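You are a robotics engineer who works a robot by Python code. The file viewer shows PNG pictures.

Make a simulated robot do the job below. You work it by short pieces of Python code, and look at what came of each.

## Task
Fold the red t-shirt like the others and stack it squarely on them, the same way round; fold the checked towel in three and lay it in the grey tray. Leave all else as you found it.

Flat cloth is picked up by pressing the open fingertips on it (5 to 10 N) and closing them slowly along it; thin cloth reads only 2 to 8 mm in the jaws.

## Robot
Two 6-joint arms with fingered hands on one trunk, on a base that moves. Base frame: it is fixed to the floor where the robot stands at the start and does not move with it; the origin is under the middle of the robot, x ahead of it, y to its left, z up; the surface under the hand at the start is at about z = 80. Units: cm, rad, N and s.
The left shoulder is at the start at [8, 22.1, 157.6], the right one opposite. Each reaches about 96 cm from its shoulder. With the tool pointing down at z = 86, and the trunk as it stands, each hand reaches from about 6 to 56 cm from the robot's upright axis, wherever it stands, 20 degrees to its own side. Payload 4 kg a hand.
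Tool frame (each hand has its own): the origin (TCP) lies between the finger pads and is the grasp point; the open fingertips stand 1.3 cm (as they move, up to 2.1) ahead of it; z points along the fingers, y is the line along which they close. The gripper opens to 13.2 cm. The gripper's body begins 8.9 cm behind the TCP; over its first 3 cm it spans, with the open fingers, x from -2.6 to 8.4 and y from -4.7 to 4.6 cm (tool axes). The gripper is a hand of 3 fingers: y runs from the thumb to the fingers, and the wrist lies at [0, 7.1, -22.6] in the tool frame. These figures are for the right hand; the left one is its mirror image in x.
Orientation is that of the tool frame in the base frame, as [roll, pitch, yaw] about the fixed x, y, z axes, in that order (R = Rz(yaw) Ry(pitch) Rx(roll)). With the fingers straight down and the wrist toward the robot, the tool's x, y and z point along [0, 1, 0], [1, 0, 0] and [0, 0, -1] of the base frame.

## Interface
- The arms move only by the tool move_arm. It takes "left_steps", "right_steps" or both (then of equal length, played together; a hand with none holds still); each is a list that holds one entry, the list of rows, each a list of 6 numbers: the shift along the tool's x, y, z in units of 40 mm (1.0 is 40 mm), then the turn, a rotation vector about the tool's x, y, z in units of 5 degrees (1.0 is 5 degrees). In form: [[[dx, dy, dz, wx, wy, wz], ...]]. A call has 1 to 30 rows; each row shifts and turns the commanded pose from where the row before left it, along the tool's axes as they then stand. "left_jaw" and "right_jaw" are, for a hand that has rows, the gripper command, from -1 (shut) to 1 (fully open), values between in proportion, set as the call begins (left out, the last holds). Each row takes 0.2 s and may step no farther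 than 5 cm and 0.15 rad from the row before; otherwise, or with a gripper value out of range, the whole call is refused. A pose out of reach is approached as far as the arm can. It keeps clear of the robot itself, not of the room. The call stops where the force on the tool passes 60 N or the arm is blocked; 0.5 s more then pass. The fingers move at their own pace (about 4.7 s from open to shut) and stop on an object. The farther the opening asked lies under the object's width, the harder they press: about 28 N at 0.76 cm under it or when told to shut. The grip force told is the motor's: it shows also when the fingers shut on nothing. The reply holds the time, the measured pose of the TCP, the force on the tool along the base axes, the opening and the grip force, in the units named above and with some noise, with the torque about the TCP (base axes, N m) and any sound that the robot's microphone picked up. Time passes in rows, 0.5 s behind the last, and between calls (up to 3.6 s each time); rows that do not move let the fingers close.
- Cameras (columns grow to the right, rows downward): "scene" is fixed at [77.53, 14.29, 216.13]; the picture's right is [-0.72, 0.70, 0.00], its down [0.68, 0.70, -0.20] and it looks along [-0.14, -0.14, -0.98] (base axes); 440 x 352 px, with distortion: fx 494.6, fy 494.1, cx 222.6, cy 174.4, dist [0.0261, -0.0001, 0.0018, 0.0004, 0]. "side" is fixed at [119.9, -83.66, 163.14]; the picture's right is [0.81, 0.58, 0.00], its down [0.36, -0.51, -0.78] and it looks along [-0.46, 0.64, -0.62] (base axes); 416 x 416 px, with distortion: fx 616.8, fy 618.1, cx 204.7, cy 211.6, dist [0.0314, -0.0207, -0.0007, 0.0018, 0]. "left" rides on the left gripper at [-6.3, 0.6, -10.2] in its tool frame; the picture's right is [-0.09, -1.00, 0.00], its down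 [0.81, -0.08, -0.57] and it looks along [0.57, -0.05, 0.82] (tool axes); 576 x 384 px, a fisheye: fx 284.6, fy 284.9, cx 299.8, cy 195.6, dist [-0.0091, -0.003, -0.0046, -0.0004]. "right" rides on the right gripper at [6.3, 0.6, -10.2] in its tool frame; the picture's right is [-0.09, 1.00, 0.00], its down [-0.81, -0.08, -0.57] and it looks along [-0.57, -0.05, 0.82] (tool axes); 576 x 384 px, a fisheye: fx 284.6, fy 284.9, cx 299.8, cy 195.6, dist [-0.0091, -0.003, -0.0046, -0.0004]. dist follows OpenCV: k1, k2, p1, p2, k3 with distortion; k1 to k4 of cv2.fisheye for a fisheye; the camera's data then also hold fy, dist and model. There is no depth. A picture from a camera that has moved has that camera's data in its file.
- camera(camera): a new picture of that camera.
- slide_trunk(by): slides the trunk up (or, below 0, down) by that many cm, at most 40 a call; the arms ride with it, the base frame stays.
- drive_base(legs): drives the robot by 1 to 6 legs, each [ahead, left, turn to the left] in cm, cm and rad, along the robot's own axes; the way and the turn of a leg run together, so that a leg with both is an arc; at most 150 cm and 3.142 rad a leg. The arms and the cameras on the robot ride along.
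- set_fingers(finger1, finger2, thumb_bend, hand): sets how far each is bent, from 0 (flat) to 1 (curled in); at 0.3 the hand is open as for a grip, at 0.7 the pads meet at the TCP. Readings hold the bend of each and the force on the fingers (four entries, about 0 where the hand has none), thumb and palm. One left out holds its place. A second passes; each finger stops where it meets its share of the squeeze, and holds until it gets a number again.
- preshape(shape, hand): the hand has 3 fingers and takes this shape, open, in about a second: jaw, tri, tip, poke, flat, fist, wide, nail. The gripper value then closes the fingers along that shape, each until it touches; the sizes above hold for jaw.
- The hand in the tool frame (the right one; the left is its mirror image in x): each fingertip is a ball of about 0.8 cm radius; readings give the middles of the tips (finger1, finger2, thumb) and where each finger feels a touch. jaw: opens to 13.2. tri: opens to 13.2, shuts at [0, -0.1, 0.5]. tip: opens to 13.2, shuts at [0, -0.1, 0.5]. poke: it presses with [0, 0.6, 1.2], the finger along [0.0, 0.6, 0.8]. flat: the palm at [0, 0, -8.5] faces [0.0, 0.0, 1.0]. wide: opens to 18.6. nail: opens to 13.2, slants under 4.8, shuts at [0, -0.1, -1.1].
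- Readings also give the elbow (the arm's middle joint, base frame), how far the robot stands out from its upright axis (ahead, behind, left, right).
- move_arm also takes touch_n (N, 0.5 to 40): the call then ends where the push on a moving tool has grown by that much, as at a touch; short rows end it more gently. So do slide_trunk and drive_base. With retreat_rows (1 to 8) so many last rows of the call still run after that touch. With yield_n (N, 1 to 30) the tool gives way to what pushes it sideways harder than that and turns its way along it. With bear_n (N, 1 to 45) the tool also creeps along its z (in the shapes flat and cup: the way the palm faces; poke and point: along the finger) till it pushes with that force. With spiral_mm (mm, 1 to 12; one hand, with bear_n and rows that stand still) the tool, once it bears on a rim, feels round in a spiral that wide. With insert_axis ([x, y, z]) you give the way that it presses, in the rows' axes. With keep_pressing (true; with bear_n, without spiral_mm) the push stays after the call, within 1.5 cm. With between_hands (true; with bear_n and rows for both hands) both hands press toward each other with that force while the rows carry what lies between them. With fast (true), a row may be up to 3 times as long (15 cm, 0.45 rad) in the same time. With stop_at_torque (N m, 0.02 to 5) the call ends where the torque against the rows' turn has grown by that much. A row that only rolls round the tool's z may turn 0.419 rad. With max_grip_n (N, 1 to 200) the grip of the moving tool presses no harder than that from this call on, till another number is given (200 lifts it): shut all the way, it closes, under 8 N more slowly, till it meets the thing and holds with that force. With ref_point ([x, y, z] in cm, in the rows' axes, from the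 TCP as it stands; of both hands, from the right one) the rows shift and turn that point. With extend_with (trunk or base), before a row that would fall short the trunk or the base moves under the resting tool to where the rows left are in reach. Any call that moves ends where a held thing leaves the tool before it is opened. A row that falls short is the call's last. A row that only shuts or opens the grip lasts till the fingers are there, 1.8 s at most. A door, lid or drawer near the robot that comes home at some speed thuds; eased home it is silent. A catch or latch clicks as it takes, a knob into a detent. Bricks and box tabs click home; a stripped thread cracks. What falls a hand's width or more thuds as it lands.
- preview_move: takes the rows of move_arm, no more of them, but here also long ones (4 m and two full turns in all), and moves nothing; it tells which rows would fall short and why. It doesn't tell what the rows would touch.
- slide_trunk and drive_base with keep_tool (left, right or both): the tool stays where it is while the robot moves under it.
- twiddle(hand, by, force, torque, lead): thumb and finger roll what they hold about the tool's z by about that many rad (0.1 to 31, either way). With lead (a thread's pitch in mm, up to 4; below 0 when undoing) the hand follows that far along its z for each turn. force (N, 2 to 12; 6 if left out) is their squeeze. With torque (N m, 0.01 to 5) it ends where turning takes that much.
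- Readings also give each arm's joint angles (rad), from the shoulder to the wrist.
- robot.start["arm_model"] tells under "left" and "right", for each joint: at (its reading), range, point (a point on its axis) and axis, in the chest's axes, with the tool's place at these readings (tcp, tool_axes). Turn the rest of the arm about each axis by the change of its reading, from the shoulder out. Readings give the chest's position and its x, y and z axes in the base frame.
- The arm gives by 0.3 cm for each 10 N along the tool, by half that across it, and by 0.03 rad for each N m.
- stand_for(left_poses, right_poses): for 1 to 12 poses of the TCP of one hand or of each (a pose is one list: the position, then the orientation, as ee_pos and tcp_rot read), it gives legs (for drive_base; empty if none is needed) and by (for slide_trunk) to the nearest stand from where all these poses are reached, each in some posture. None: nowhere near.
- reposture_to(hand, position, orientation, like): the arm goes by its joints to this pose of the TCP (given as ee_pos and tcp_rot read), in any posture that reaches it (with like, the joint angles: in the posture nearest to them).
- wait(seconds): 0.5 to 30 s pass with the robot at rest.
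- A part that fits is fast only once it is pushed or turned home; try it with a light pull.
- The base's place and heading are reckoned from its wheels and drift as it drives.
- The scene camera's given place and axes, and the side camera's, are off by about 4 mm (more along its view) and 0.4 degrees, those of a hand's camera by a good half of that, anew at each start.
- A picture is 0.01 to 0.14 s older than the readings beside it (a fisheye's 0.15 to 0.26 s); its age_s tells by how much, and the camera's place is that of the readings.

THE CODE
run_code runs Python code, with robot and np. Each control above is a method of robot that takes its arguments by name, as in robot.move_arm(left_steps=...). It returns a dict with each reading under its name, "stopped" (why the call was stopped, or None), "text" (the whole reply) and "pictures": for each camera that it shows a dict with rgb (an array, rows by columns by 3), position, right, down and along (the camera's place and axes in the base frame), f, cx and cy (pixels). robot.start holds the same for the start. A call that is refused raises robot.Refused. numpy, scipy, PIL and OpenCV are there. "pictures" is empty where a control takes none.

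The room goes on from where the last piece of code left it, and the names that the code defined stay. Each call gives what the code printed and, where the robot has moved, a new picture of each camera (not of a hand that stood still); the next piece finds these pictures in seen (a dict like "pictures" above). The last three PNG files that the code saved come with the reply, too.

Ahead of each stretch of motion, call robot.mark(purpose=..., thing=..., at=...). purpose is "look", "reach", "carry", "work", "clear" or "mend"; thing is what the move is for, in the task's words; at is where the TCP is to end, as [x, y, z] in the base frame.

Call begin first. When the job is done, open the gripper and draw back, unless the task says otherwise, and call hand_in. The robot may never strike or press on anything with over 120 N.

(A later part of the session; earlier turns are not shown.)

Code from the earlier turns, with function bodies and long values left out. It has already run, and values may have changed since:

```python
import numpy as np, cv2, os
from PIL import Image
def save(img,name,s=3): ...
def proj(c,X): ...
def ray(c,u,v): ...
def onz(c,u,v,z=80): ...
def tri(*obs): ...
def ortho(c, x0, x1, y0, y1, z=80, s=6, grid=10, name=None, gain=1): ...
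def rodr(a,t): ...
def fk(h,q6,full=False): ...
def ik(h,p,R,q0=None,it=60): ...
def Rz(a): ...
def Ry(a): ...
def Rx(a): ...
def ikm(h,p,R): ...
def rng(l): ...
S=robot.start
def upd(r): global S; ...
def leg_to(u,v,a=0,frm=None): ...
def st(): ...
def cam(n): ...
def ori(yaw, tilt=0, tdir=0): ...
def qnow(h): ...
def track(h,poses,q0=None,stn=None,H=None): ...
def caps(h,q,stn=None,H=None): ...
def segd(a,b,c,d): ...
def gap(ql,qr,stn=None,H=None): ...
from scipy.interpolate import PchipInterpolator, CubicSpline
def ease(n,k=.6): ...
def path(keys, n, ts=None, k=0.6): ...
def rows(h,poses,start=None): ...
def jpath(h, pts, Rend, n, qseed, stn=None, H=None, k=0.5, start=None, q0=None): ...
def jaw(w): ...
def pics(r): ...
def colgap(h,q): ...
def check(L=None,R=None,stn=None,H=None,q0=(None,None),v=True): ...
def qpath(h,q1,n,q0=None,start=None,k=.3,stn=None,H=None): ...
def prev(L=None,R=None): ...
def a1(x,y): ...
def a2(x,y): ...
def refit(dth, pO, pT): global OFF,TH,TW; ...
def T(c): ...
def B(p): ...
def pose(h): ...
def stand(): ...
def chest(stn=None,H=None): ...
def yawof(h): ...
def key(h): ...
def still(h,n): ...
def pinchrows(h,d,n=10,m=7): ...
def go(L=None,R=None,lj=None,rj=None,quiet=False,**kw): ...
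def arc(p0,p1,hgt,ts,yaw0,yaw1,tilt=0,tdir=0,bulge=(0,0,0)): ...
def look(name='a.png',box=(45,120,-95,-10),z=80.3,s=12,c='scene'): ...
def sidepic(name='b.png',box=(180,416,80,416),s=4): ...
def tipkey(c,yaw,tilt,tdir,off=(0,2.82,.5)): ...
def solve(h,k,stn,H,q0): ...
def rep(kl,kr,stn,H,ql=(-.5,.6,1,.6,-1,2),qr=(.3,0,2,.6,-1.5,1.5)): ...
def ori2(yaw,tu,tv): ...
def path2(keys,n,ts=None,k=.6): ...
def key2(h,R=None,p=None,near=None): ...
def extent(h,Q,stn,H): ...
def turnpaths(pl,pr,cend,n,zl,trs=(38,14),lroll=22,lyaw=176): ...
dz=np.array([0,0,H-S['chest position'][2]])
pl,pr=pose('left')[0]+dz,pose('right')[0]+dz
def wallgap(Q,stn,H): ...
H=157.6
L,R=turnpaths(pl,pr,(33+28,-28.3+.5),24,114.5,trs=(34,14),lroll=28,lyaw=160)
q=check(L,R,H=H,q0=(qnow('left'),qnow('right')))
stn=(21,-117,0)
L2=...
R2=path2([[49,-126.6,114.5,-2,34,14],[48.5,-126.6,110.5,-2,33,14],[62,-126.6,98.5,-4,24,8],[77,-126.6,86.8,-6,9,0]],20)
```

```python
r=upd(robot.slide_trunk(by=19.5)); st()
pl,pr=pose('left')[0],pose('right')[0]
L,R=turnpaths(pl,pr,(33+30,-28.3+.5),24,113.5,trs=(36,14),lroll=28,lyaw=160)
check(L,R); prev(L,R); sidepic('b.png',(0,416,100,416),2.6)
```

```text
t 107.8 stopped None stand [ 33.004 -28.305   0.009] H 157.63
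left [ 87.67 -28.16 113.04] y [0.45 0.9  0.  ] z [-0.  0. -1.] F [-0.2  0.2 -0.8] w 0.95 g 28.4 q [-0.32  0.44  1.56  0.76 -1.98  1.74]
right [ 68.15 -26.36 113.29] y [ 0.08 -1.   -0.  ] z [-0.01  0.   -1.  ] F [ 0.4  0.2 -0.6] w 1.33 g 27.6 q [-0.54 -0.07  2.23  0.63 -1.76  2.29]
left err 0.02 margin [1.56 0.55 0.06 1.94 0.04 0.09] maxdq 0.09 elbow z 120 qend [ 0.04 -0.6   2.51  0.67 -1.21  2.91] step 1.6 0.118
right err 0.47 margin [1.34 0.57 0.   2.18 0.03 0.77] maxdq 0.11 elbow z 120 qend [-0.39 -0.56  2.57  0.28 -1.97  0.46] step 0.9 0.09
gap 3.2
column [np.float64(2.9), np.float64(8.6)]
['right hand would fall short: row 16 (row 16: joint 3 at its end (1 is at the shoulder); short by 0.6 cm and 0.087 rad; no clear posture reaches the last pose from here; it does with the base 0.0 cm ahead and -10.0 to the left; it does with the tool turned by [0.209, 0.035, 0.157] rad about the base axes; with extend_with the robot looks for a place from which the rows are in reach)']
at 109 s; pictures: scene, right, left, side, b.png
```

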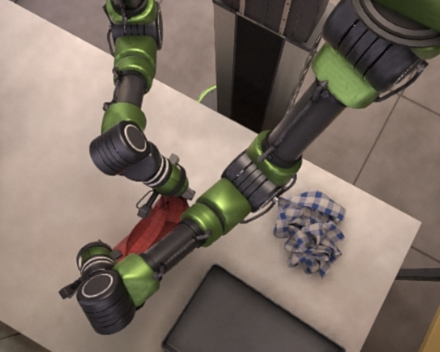

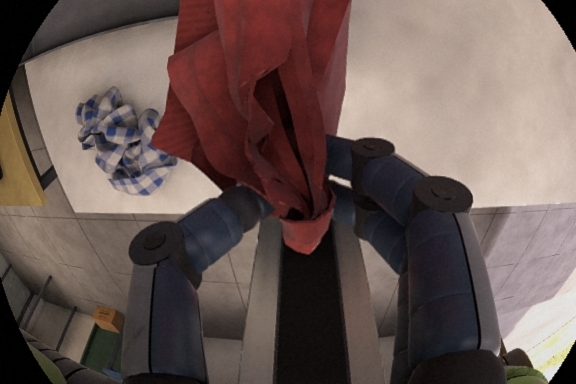

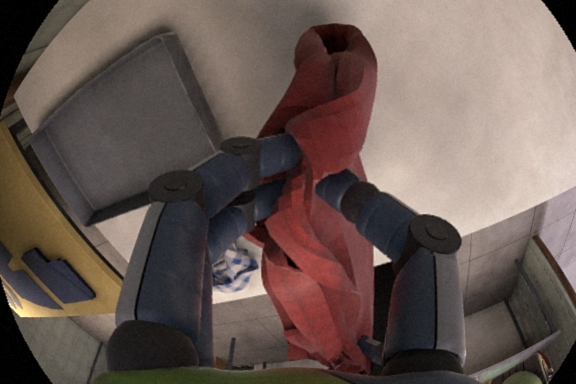

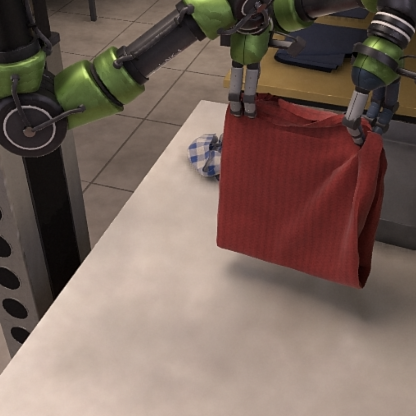

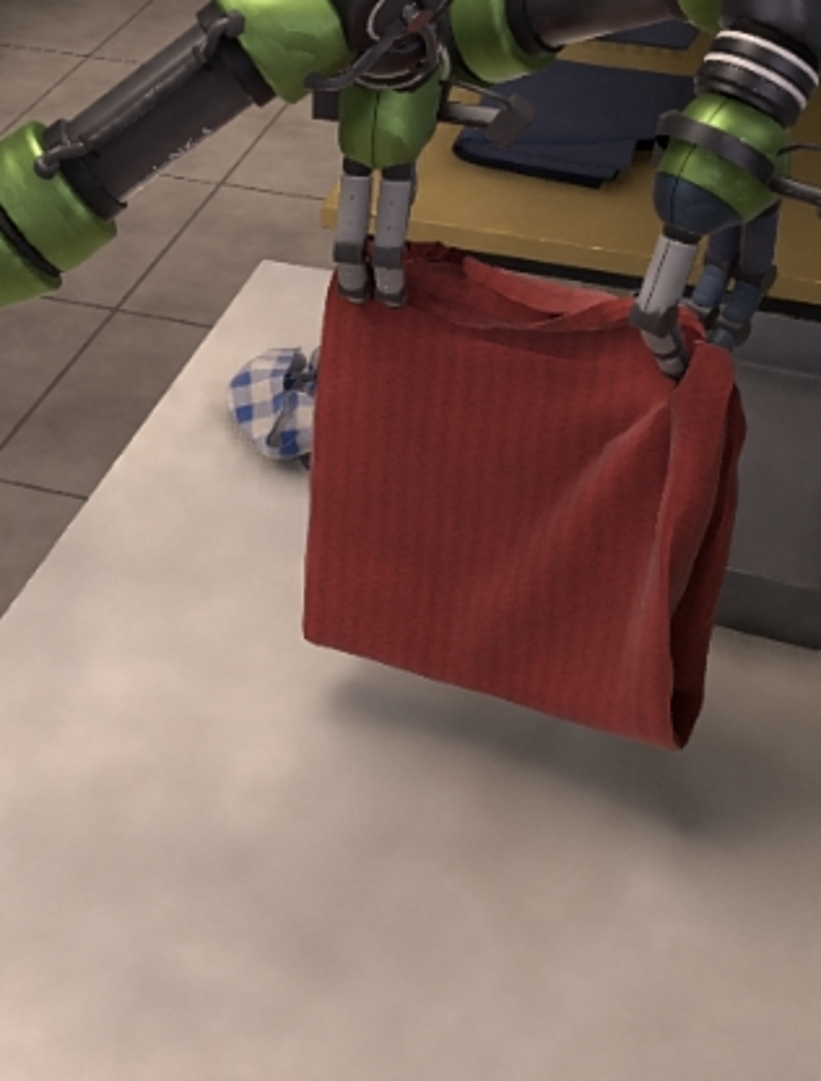

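```python
def onplane(c,u,v,p0,n):
    r=ray(c,u,v); return c['position']+r*((np.array(p0)-c['position'])@n)/(r@n)
cs=cam('side'); d=(pl-pr); n=np.array([-d[1],d[0],0]); n/=np.linalg.norm(n)
print(onplane(cs,217,246.5,pl-n*.7,n).round(1),onplane(cs,361,288,pl-n*.7,n).round(1),onplane(cs,290,266,pl-n*.7,n).round(1))
L,R=turnpaths(pl,pr,(33+32,-28.3+.5),24,113.3,trs=(36,12),lroll=28,lyaw=160)
q=check(L,R); prev(L,R)
```

```text
[ 63.6 -26.6  81.5] [ 92.1 -29.3  82. ] [ 78.7 -28.   82.1]
left err 0.02 margin [1.56 0.62 0.1  1.94 0.04 0.07] maxdq 0.09 elbow z 120 qend [ 0.04 -0.53  2.47  0.67 -1.23  2.93] step 1.5 0.118
right err 0.16 margin [1.34 0.62 0.02 2.18 0.   0.77] maxdq 0.11 elbow z 120 qend [-0.4  -0.5   2.54  0.25 -2.01  0.47] step 0.9 0.09
gap 3.2
column [np.float64(3.1), np.float64(8.6)]
['every row is in reach']
at 109 s; pictures: scene, side
```

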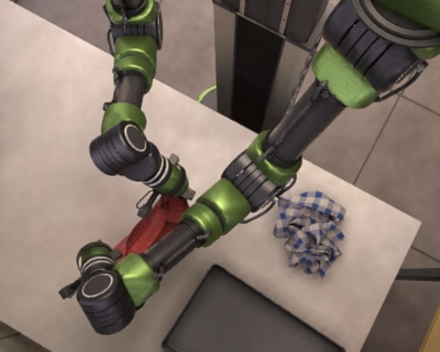

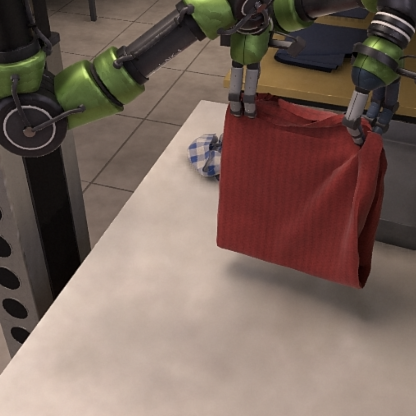

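```python
L,R=turnpaths(pl,pr,(33+32.3,-28.3+.5),24,113.3,trs=(39,12),lroll=28,lyaw=160)
q=check(L,R); r=go(L,R); sidepic('b.png',(0,416,0,416),2.6); save(cam('scene')['rgb'][80:300,60:300],'a.png',4.5)
```

```text
left err 0.02 margin [1.56 0.63 0.1  1.95 0.04 0.07] maxdq 0.09 elbow z 120 qend [ 0.04 -0.52  2.46  0.66 -1.23  2.93] step 1.5 0.118
right err 0.02 margin [1.34 0.59 0.01 2.2  0.06 0.77] maxdq 0.11 elbow z 120 qend [-0.42 -0.53  2.55  0.22 -1.94  0.47] step 0.9 0.091
gap 3.2
column [np.float64(3.2), np.float64(8.9)]
t 114.5 stopped None stand [ 33.004 -28.305   0.009] H 157.61
left [ 65.26 -17.78 113.36] y [-0.94  0.3  -0.16] z [ 0.   -0.47 -0.88] F [-0.1 -0.5 -1.9] w 0.94 g 28.2 q [ 0.03 -0.53  2.47  0.66 -1.23  2.94]
right [ 65.28 -37.86 113.4 ] y [ 0.78 -0.1   0.62] z [ 0.62  0.2  -0.76] F [0.3 0.5 0.2] w 1.23 g 27.7 q [-0.42 -0.53  2.55  0.22 -1.94  0.47]
at 115 s; pictures: scene, right, left, side, b.png, a.png
```

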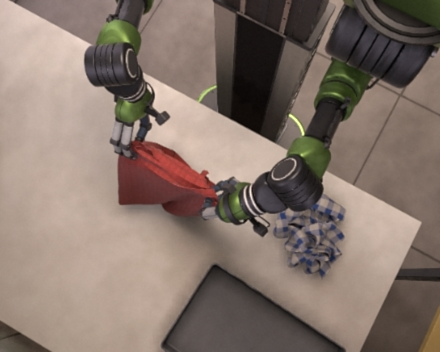

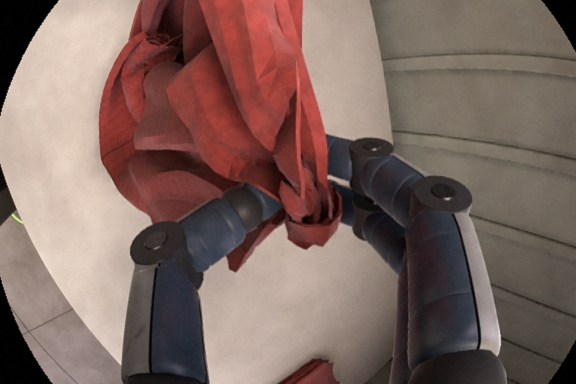

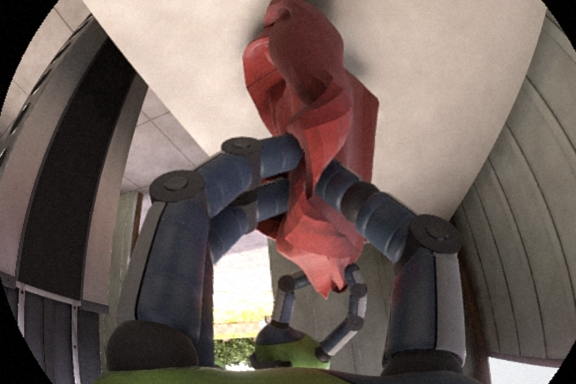

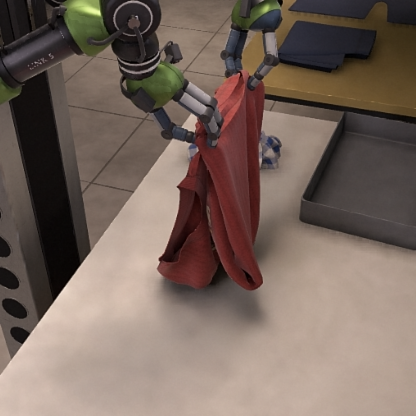

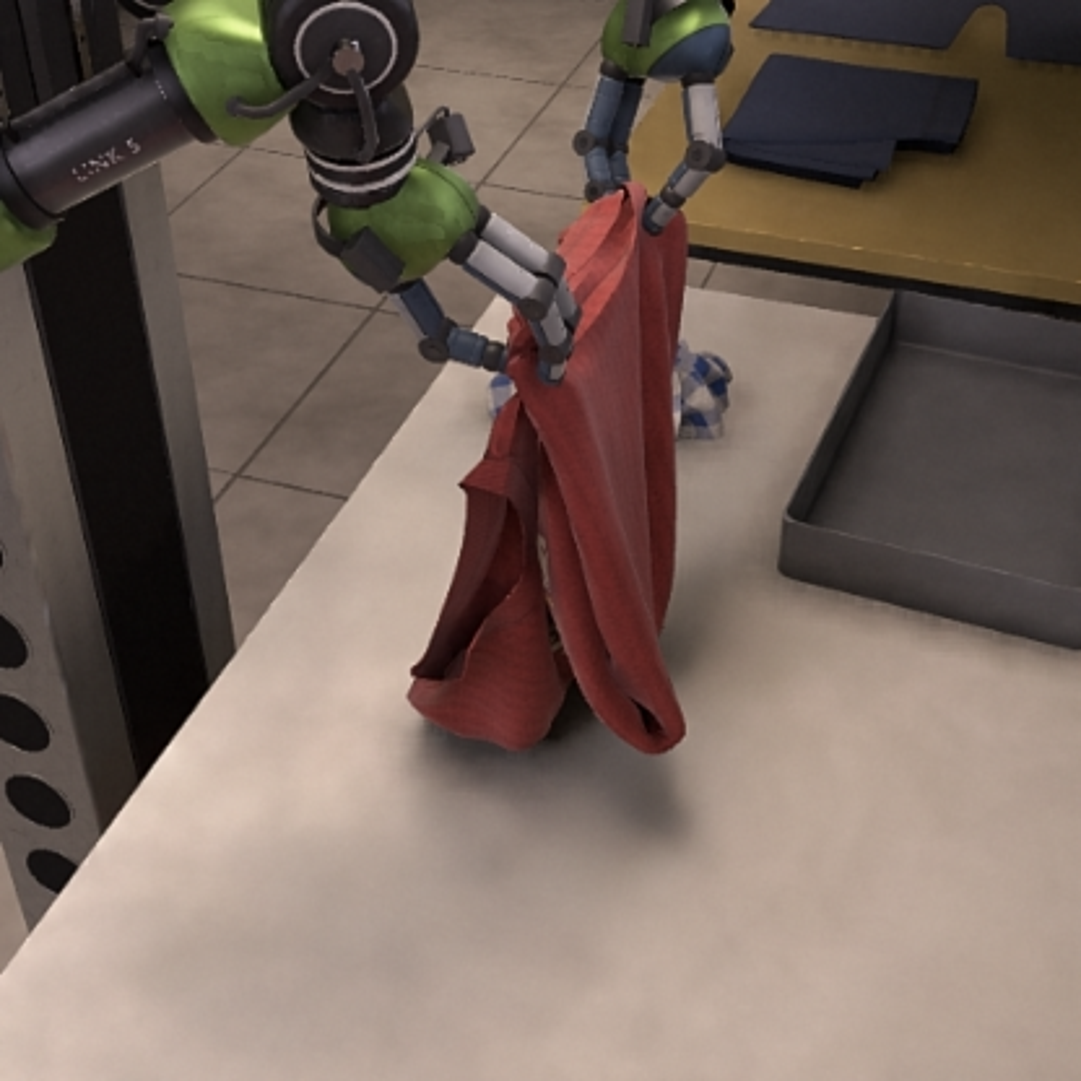

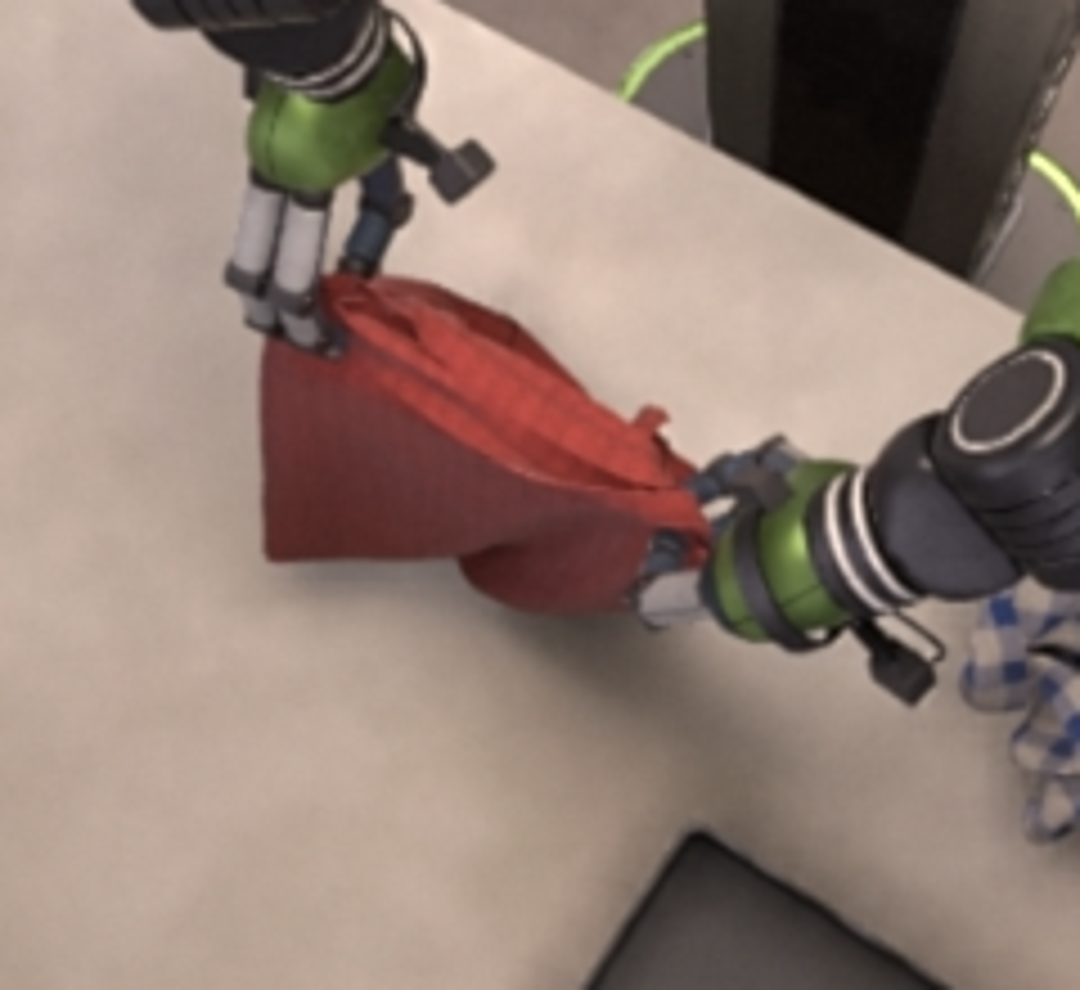

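```python
cs,cc,cl,cr=cam('side'),cam('scene'),cam('left'),cam('right')
print(tri((cc,60+650/4.5,80+412/4.5),(cs,462/2.6,485/2.6)))
print(tri((cc,60+266/4.5,80+560/4.5),(cs,660/2.6,752/2.6)))
save(np.clip(cr['rgb'][0:290,70:400]*1.3,0,255).astype(np.uint8),'a.png',3.8)
save(np.clip(cl['rgb'][0:320,200:420]*1.3,0,255).astype(np.uint8),'b.png',3.6)
save(np.clip(cs['rgb'][60:310,130:290]*1.8,0,255).astype(np.uint8),'c.png',4.6)
```

```text
(array([ 56.66, -25.09,  93.01]), array([1.61, 1.61]))
(array([ 75.42, -40.72,  86.93]), array([0.51, 0.51]))
at 115 s; pictures: a.png, b.png, c.png
```

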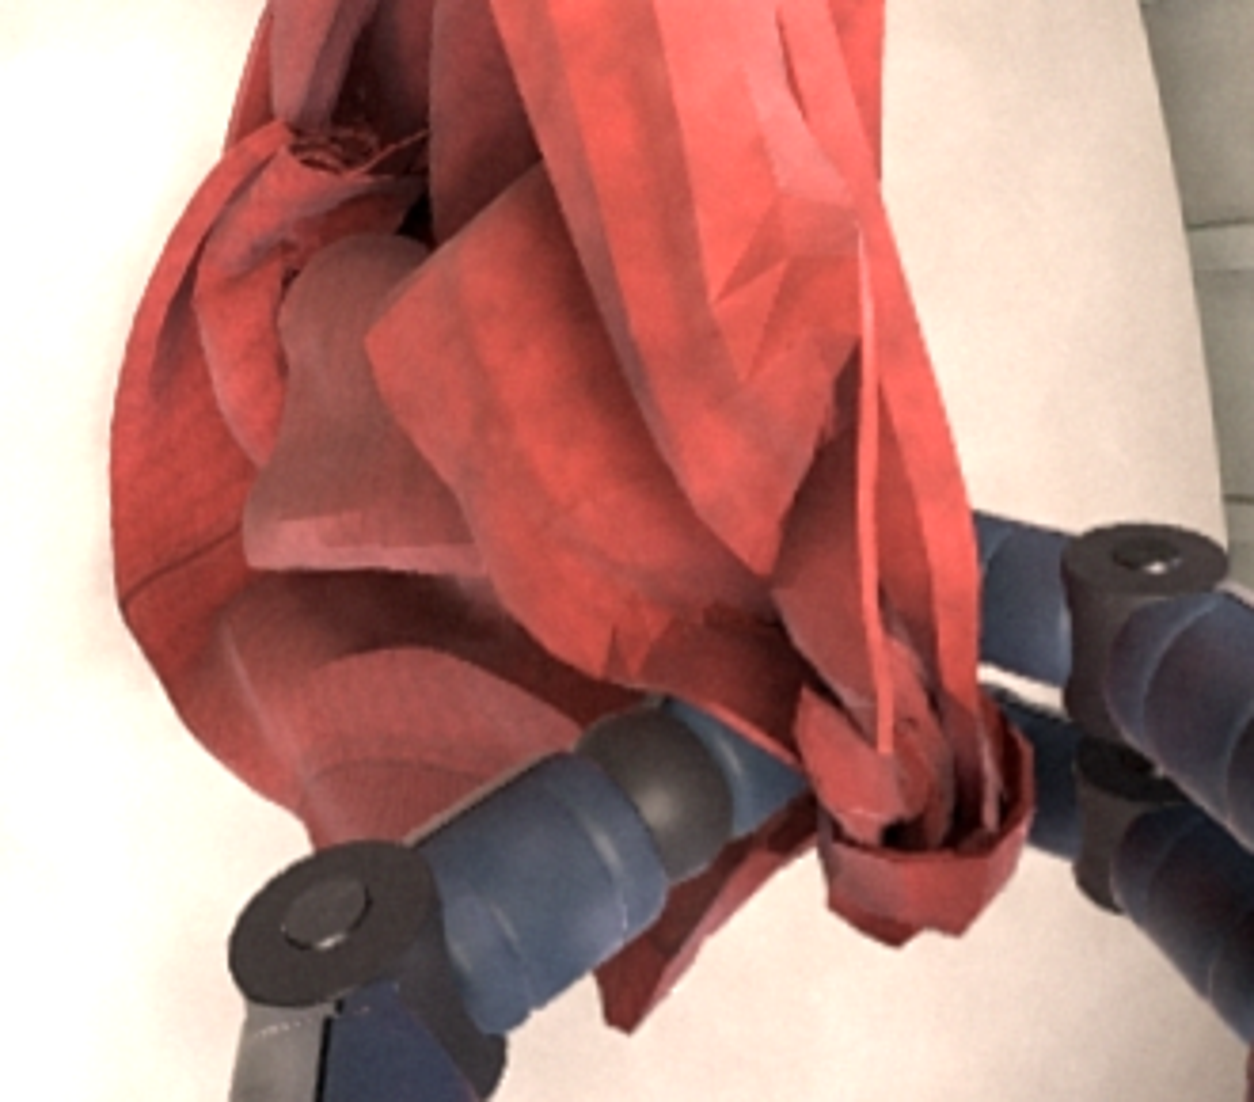

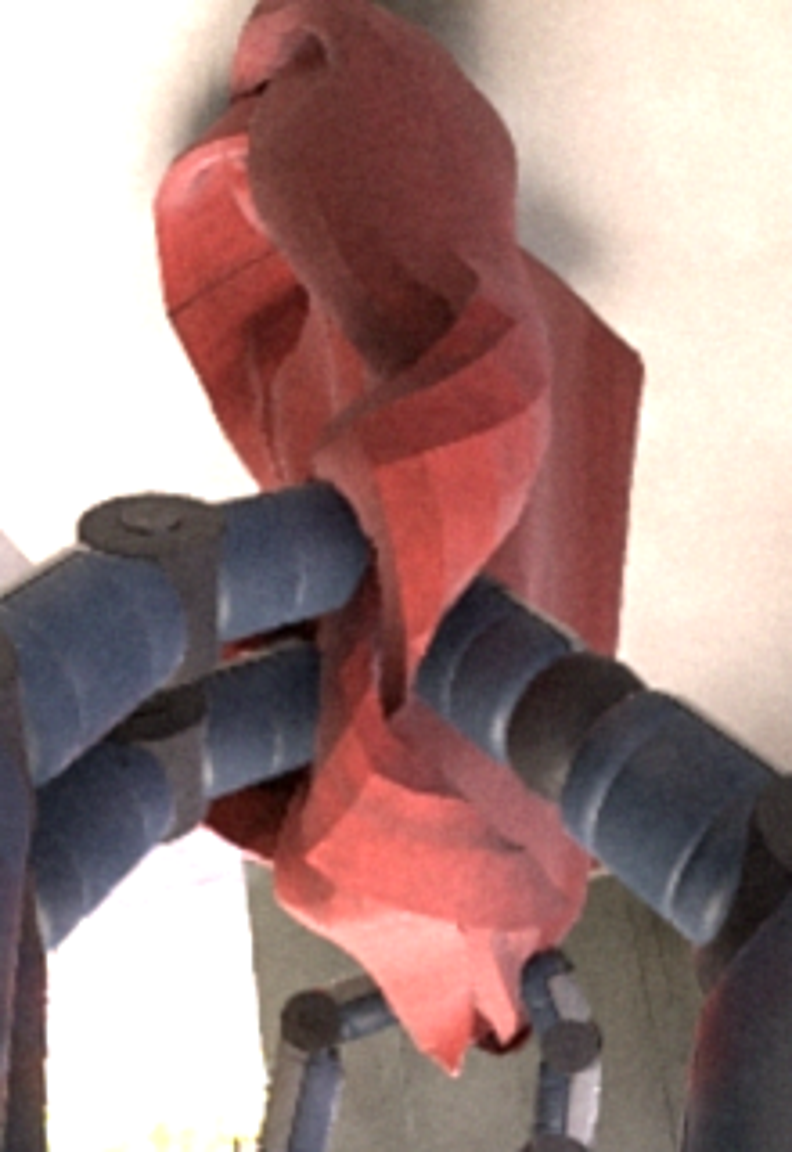

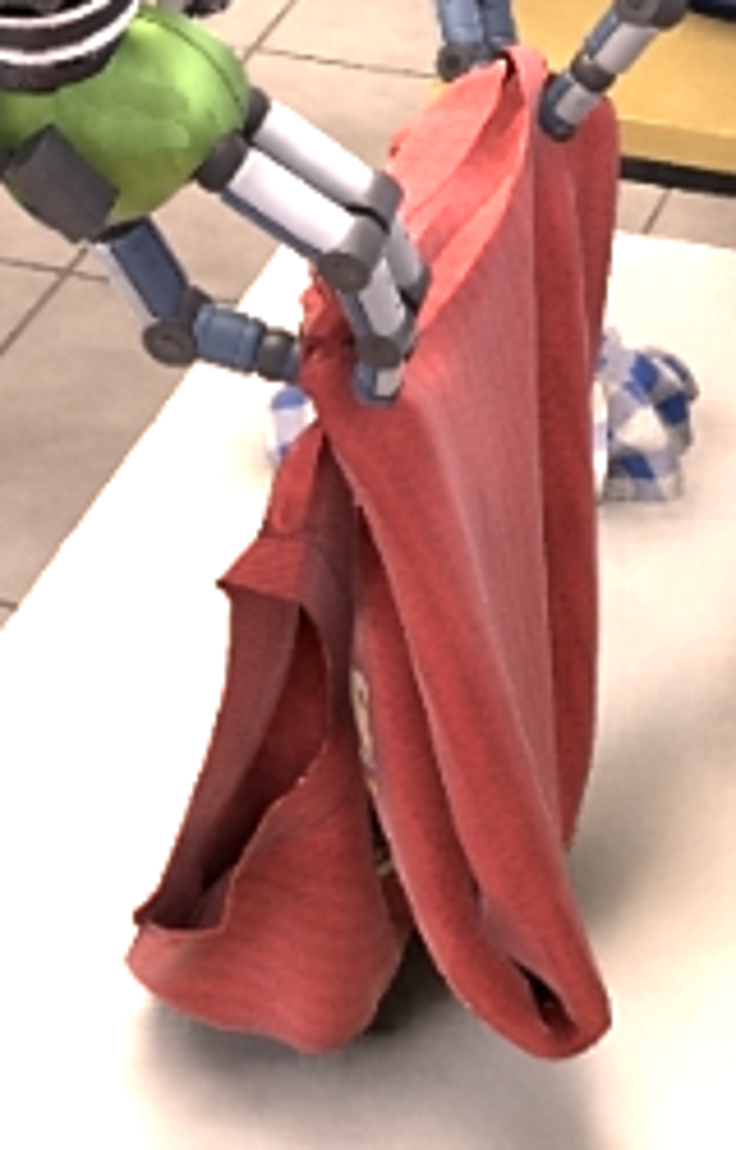

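```python
print(tri((cr,70+625/3.8,1030/3.8),(cs,130+220/4.6,60+583/4.6)))
print(tri((cr,70+310/3.8,830/3.8),(cs,130+135/4.6,60+915/4.6)))
print(tri((cl,200+640/3.6,362/3.6),(cc,60+266/4.5,80+560/4.5)))
print(tri((cl,200+168/3.6,315/3.6),(cr,70+122/3.8,605/3.8)))
print(tri((cl,200+455/3.6,1075/3.6),(cr,70+368/3.8,335/3.8)))
print(tri((cl,200+455/3.6,1075/3.6),(cc,60+650/4.5,80+412/4.5)))
print(onz(cs,130+320/4.6,60+1050/4.6,81))
```

```text
(array([ 62.69, -44.02, 107.9 ]), array([0.12, 0.12]))
(array([ 59.17, -43.97,  91.9 ]), array([0.18, 0.18]))
(array([ 75.85, -40.25,  88.62]), array([0.12, 0.12]))
(array([ 55.73, -36.53,  82.26]), array([0.03, 0.03]))
(array([ 62.11, -33.38, 116.26]), array([1.66, 1.66]))
(array([ 63.8 , -21.37, 118.12]), array([1.43, 1.43]))
[ 64.07707416 -38.1904032   81.        ]
at 115 s; pictures: none, as the robot has not moved
```

```python
robot.mark(purpose='mend',thing='red t-shirt, lay it back on the table',at=B([104,-31,84]))
r=upd(robot.drive_base(legs=[leg_to(33,-42,0)])); st()
kl,kr=key2('left'),key2('right'); print(np.round(kl,1),np.round(kr,1))
vl,vr=kl[1],kr[1]
L=path2([kl,[74,vl,108.5,160,0,-18],[91,vl,97,160,8,-8]],14)
R=path2([kr,[74,vr,108.5,-2,40,8],[91,vr,97,-2,36,2]],14)
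q=check(L,R)
for H in (146,143):
  L2=path2([[91,vl,97-(157.6-H)*0,160,8,-8],[105,vl,84,160,10,0]],10);R2=path2([[91,vr,97,-2,36,2],[105,vr,84,-2,34,0]],10)
  check(L2,R2,H=H,q0=q)
```

```text
t 117.2 stopped None stand [ 33.258 -42.065  -0.001] H 157.61
left [ 65.37 -32.19 113.36] y [-0.94  0.31 -0.16] z [-0.01 -0.47 -0.88] F [-0.2 -0.1 -1.6] w 0.94 g 27.7 q [ 0.03 -0.53  2.47  0.66 -1.23  2.94]
right [ 65.23 -52.19 113.4 ] y [ 0.78 -0.11  0.62] z [ 0.63  0.19 -0.76] F [0.5 0.8 0.1] w 1.23 g 28.1 q [-0.42 -0.53  2.55  0.22 -1.94  0.47]
[ 65.4 -32.2 113.4 159.6  -0.3 -28.2] [ 65.2 -52.2 113.4  -2.4  39.   11.8]
left err 0.16 margin [1.7  0.66 0.13 2.24 0.78 0.  ] maxdq 0.09 elbow z 120 qend [-0.17  0.08  1.52  0.29 -0.76  2.87] step 2.9 0.041
right err 0.0 margin [1.47 0.66 0.05 2.65 0.06 2.55] maxdq 0.1 elbow z 120 qend [-0.25  0.15  1.47  0.07 -1.68  0.27] step 2.9 0.017
gap 9.9
column [np.float64(3.7), np.float64(8.3)]
left err 0.0 margin [1.68 1.27 0.77 2.64 0.95 0.03] maxdq 0.13 elbow z 109 qend [-0.18  0.51  0.87  0.17 -0.53  2.85] step 2.5 0.019
right err 0.01 margin [1.62 1.36 0.59 2.79 0.02 2.71] maxdq 0.15 elbow z 110 qend [-0.2   0.68  0.63  0.04 -1.41  0.22] step 2.5 0.007
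gap 7.7
column [np.float64(13.8), np.float64(14.6)]
left err 0.0 margin [1.68 1.29 0.71 2.65 0.86 0.01] maxdq 0.12 elbow z 106 qend [-0.18  0.48  1.    0.14 -0.63  2.88] step 2.5 0.019
right err 1.09 margin [1.62 1.35 0.77 2.79 0.   2.7 ] maxdq 0.14 elbow z 107 qend [-0.2   0.63  0.81  0.04 -1.54  0.22] step 2.5 0.007
gap 7.7
column [np.float64(14.0), np.float64(14.5)]
at 118 s; pictures: scene, right, left, side
```

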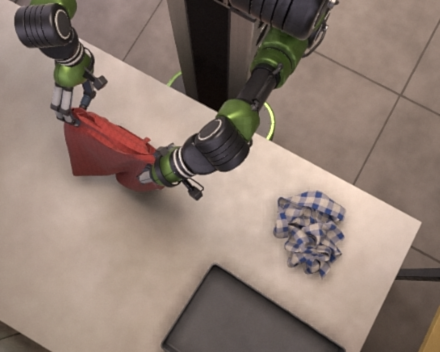

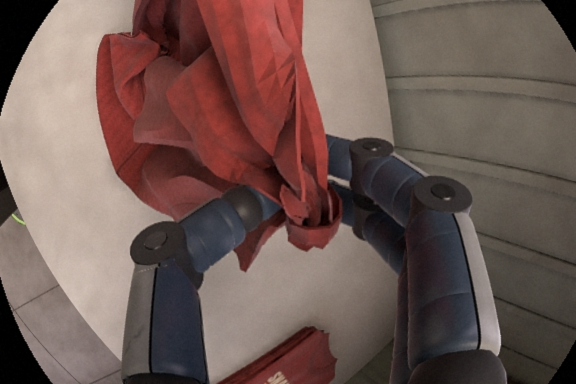

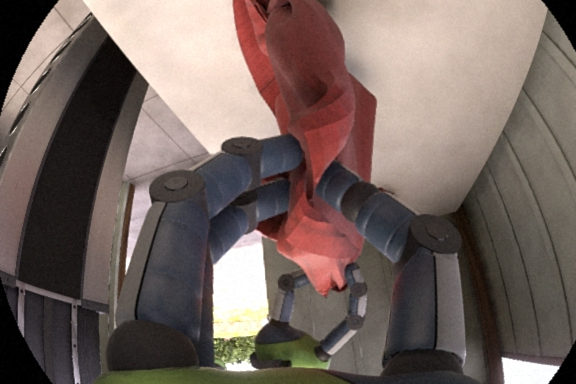

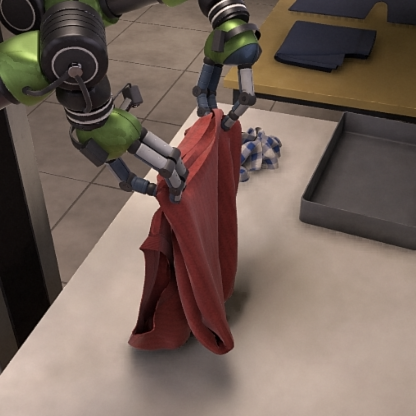

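```python
L=path2([kl,[74,vl,108.5,154,0,-18],[95,vl,96,154,12,-6]],16)
R=path2([kr,[74,vr,108.5,-2,40,8],[95,vr,96,-2,38,2]],16)
q=check(L,R); r=go(L,R,quiet=True)
r=upd(robot.slide_trunk(by=-10.5)); st()
kl,kr=key2('left'),key2('right')
L=path2([kl,[105,vl,83.8,156,14,0]],8);R=path2([kr,[105,vr,83.8,-2,38,0]],8)
check(L,R); r=go(L,R); look(box=(40,120,-75,-10),s=13); sidepic('b.png',(180,416,130,416),4.5)
```

```text
left err 0.0 margin [1.71 0.66 0.13 2.23 0.78 0.06] maxdq 0.09 elbow z 120 qend [-0.16  0.16  1.37  0.39 -0.66  2.65] step 2.9 0.046
right err 0.0 margin [1.47 0.66 0.05 2.65 0.06 2.55] maxdq 0.1 elbow z 120 qend [-0.23  0.25  1.31  0.06 -1.58  0.25] step 2.9 0.015
gap 9.4
column [np.float64(3.6), np.float64(8.3)]
t 124.4 stopped None stand [ 33.261 -42.056  -0.001] H 147.05
left [ 95.05 -32.3   85.66] y [-0.87  0.43 -0.23] z [ 0.21 -0.1  -0.97] F [0.  0.4 0.4] w 0.92 g 28.3 q [-0.16  0.14  1.41  0.38 -0.68  2.66]
right [ 95.02 -52.21  85.54] y [ 0.79 -0.05  0.61] z [ 0.61  0.03 -0.79] F [0.5 0.  1.4] w 1.23 g 28.0 q [-0.23  0.23  1.35  0.06 -1.6   0.25]
left err 0.0 margin [1.69 1.33 0.84 2.48 1.34 0.34] maxdq 0.09 elbow z 111 qend [-0.18  0.47  0.87  0.29 -0.44  2.66] step 1.7 0.019
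right err 0.0 margin [1.64 1.41 0.66 2.8  0.43 2.76] maxdq 0.11 elbow z 112 qend [-0.21  0.61  0.69  0.03 -1.33  0.23] step 1.7 0.006
gap 7.7
column [np.float64(14.4), np.float64(15.2)]
t 126.9 stopped None stand [ 33.252 -42.053  -0.001] H 147.08
left [104.96 -32.15  83.76] y [-0.89  0.4  -0.22] z [ 0.24  0.   -0.97] F [0.  0.  0.8] w 0.92 g 27.7 q [-0.18  0.45  0.92  0.27 -0.46  2.68]
right [105.07 -52.2   83.76] y [ 0.79 -0.03  0.62] z [ 0.62  0.   -0.79] F [-0.6  0.6  0.9] w 1.25 g 28.1 q [-0.21  0.58  0.75  0.03 -1.35  0.22]
at 127 s; pictures: scene, right, left, side, a.png, b.png
```

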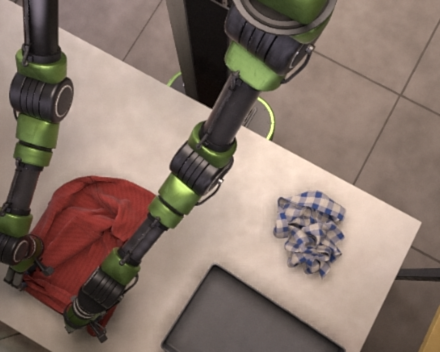

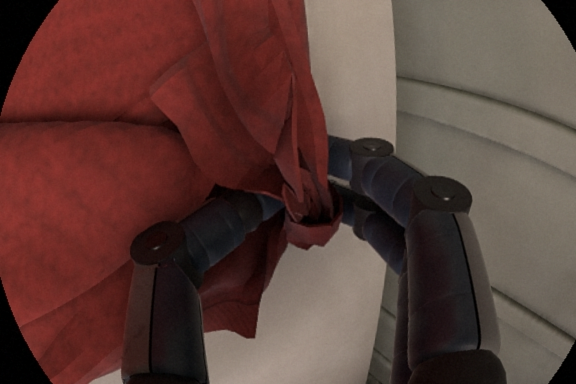

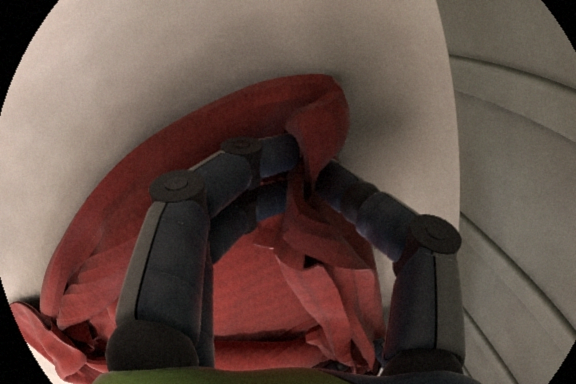

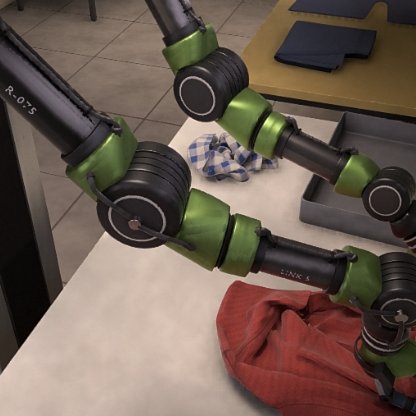

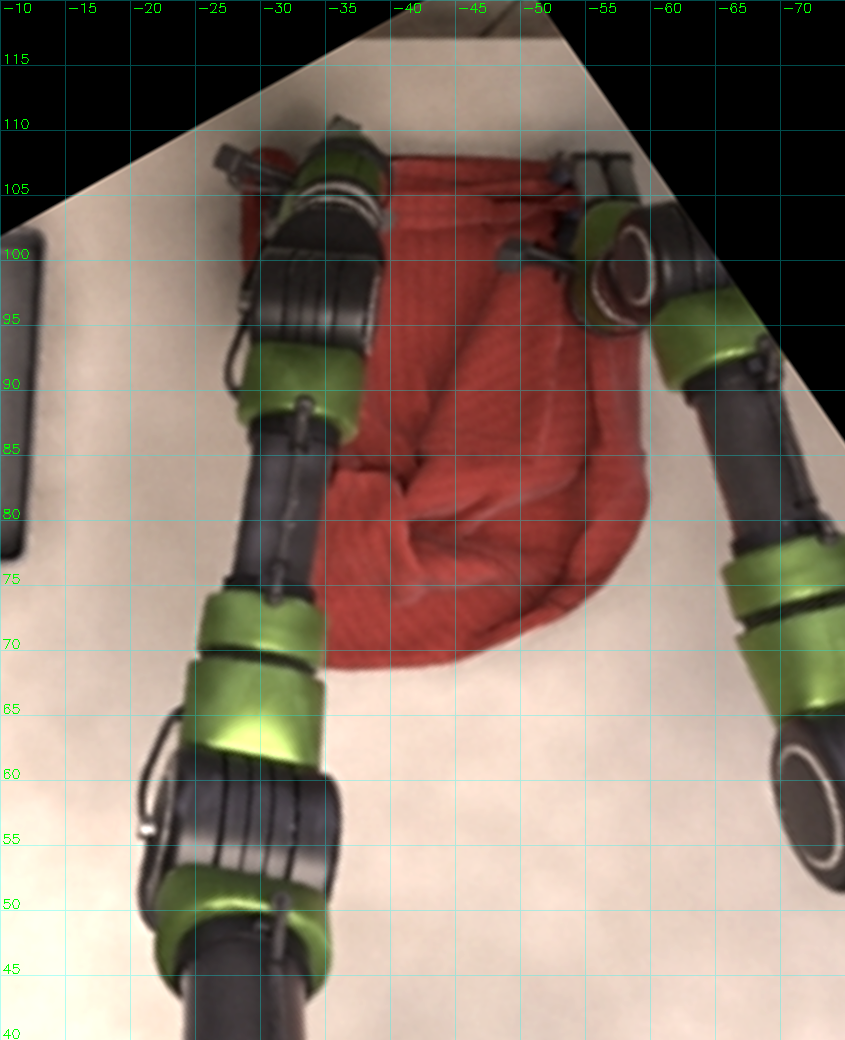

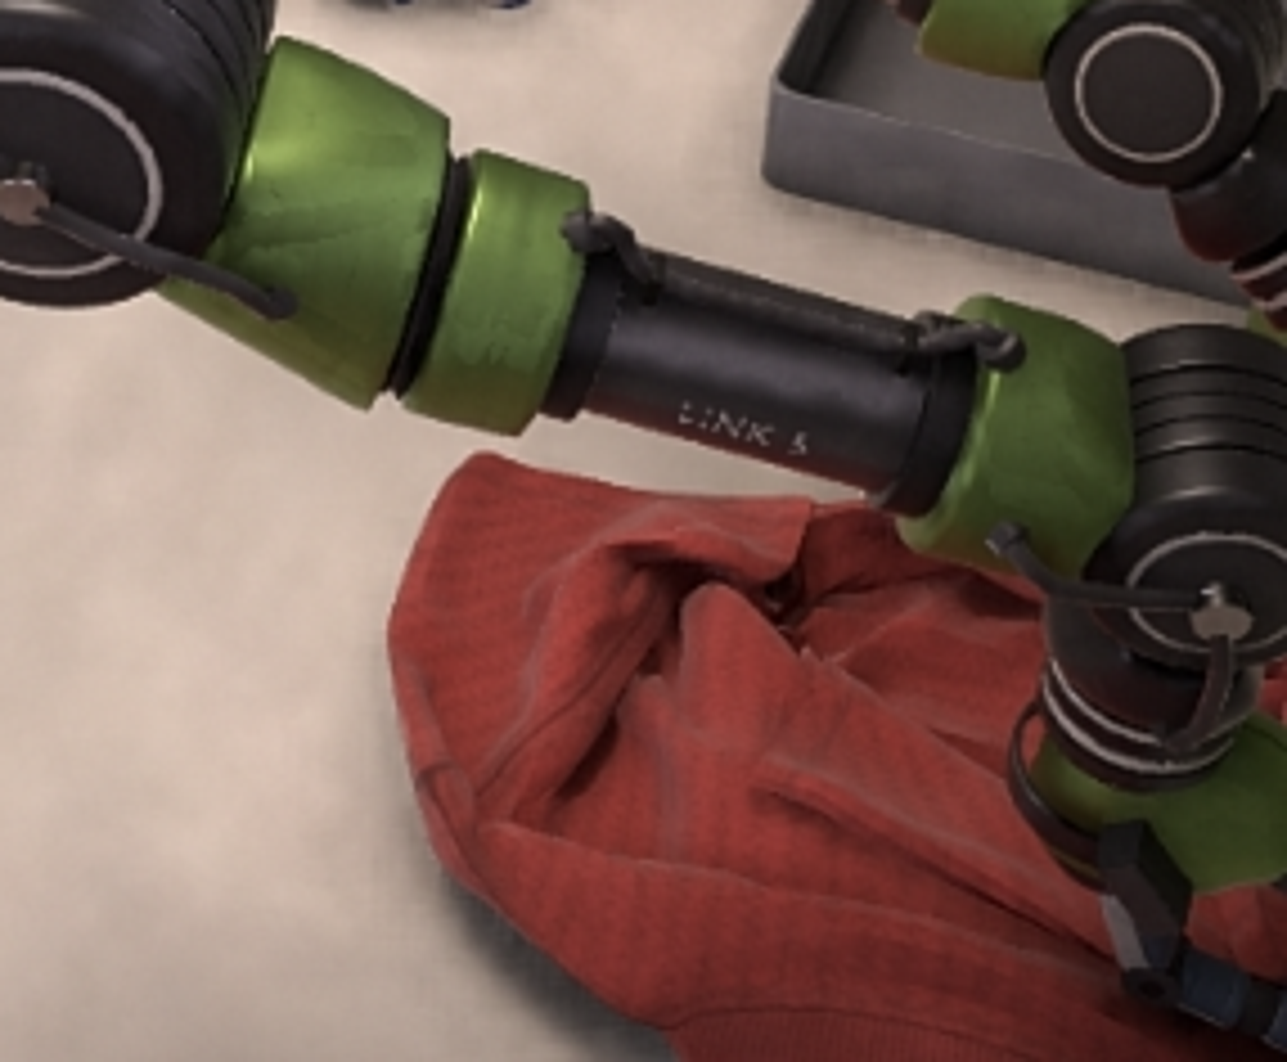

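```python
kl,kr=key2('left'),key2('right')
L=path2([kl,[105.3,vl,84.0,156,14,0],[106,vl,91,156,18,0]],10,ts=[0,.55,1],k=0);R=path2([kr,[105.5,vr,84.3,-2,38,0],[106.5,vr,92,-2,42,0]],10,ts=[0,.55,1],k=0)
check(L,R); r=go(L,R,lj=jaw(4.5),rj=jaw(4.5)); look(box=(40,120,-75,-10),s=13)
```

```text
left err 0.02 margin [1.69 1.56 0.84 2.57 1.41 0.26] maxdq 0.09 elbow z 114 qend [-0.18  0.4   1.17  0.21 -0.6   2.74] step 2.2 0.023
right err 0.0 margin [1.66 1.54 0.65 2.83 0.46 2.77] maxdq 0.1 elbow z 117 qend [-0.21  0.53  1.05  0.01 -1.55  0.23] step 2.4 0.023
gap 7.4
column [np.float64(16.7), np.float64(17.8)]
t 129.5 stopped None stand [ 33.252 -42.053  -0.001] H 147.08
left [105.97 -32.17  90.93] y [-0.87  0.4  -0.28] z [ 0.31 -0.   -0.95] F [-0.2  0.2  0.6] w 4.58 g 0.2 q [-0.18  0.39  1.19  0.2  -0.61  2.75]
right [106.37 -52.19  91.97] y [ 0.75 -0.03  0.66] z [ 0.67 -0.01 -0.75] F [0.7 0.2 0.5] w 4.62 g 0.0 q [-0.21  0.52  1.09  0.01 -1.57  0.24]
at 130 s; pictures: scene, right, left, side, a.png
```

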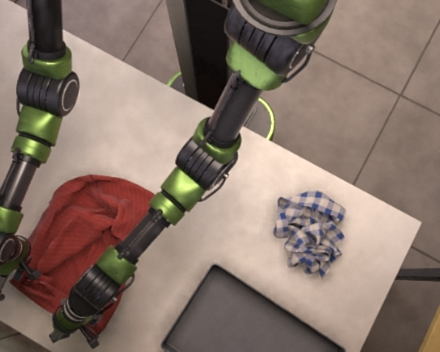

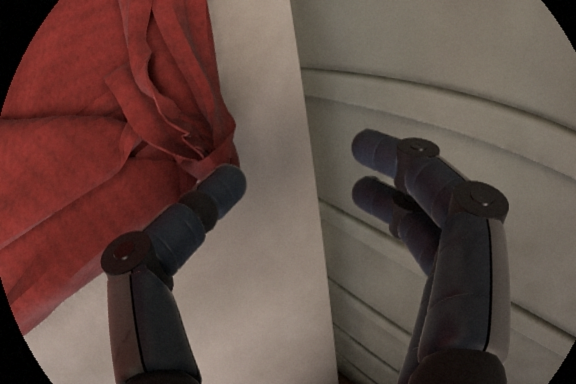

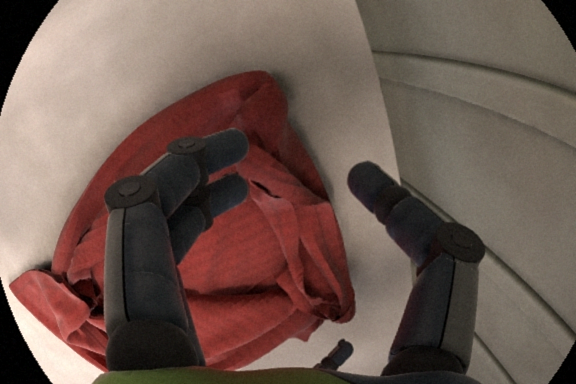

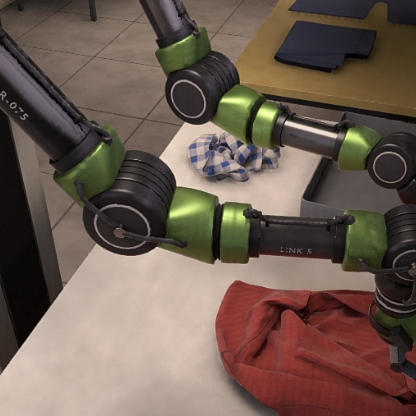

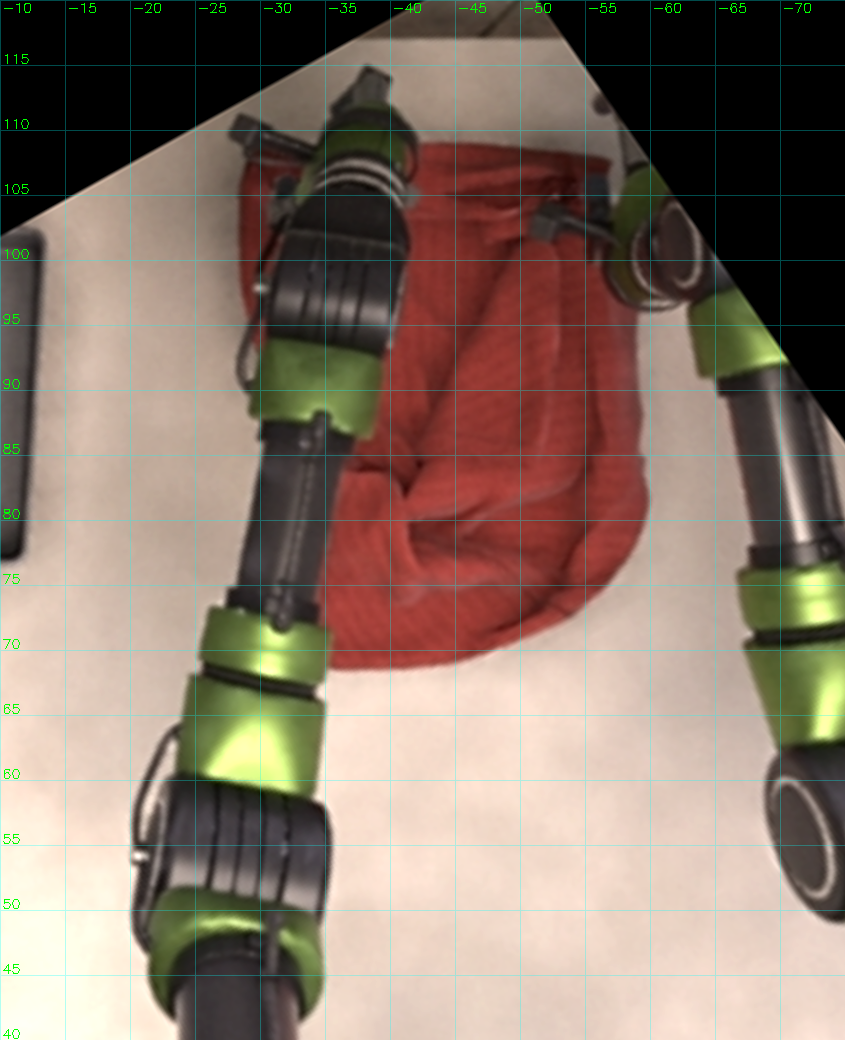

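```python
L=path2([key2('left'),[90,-24,99,155,10,-6],[72,-20,99,155,0,-10]],24)
R=jpath('right',[[98,-60,99],[86,-66,99]],ori2(-160,0,8),24,[0,.2,1.6,.2,-1.2,2.7],k=.3)
check(L,R); prev(L,R); r=go(L,R)
look(box=(55,120,-75,-10),s=16)
cl,cr=cam('left'),cam('right')
a=ortho(cl,60,115,-68,-22,z=81.5,s=15,grid=5,gain=1.5);b=ortho(cr,60,115,-68,-22,z=81.5,s=15,grid=5,gain=1.5)
Image.fromarray(np.hstack([a,b])).save('c.png'); sidepic('b.png',(240,416,180,416),5.5)
```

```text
left err 0.02 margin [1.6  0.85 0.27 2.28 0.56 0.26] maxdq 0.07 elbow z 109 qend [ 0.27 -0.3   2.29  0.58 -1.45  2.58] step 2.0 0.02
right err 0.0 margin [1.65 1.22 0.62 2.41 0.4  0.29] maxdq 0.13 elbow z 110 qend [ 0.19  0.07  1.94  0.46 -1.4   2.71] step 1.2 0.141
gap 7.8
column [np.float64(4.8), np.float64(13.7)]
['every row is in reach']
t 135.2 stopped None stand [ 33.252 -42.053  -0.001] H 147.08
left [ 72.07 -19.99  98.97] y [-0.91  0.42 -0.07] z [ 0.   -0.17 -0.98] F [ 0.4 -0.4 -0.5] w 4.58 g 0.1 q [ 0.27 -0.31  2.3   0.58 -1.44  2.58]
right [ 86.04 -65.99  98.88] y [-0.94 -0.34 -0.05] z [ 0.01  0.14 -0.99] F [0.4 0.3 0.8] w 4.62 g 0.0 q [ 0.2   0.06  1.95  0.46 -1.39  2.71]
at 135 s; pictures: scene, right, left, side, a.png, c.png, b.png
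```

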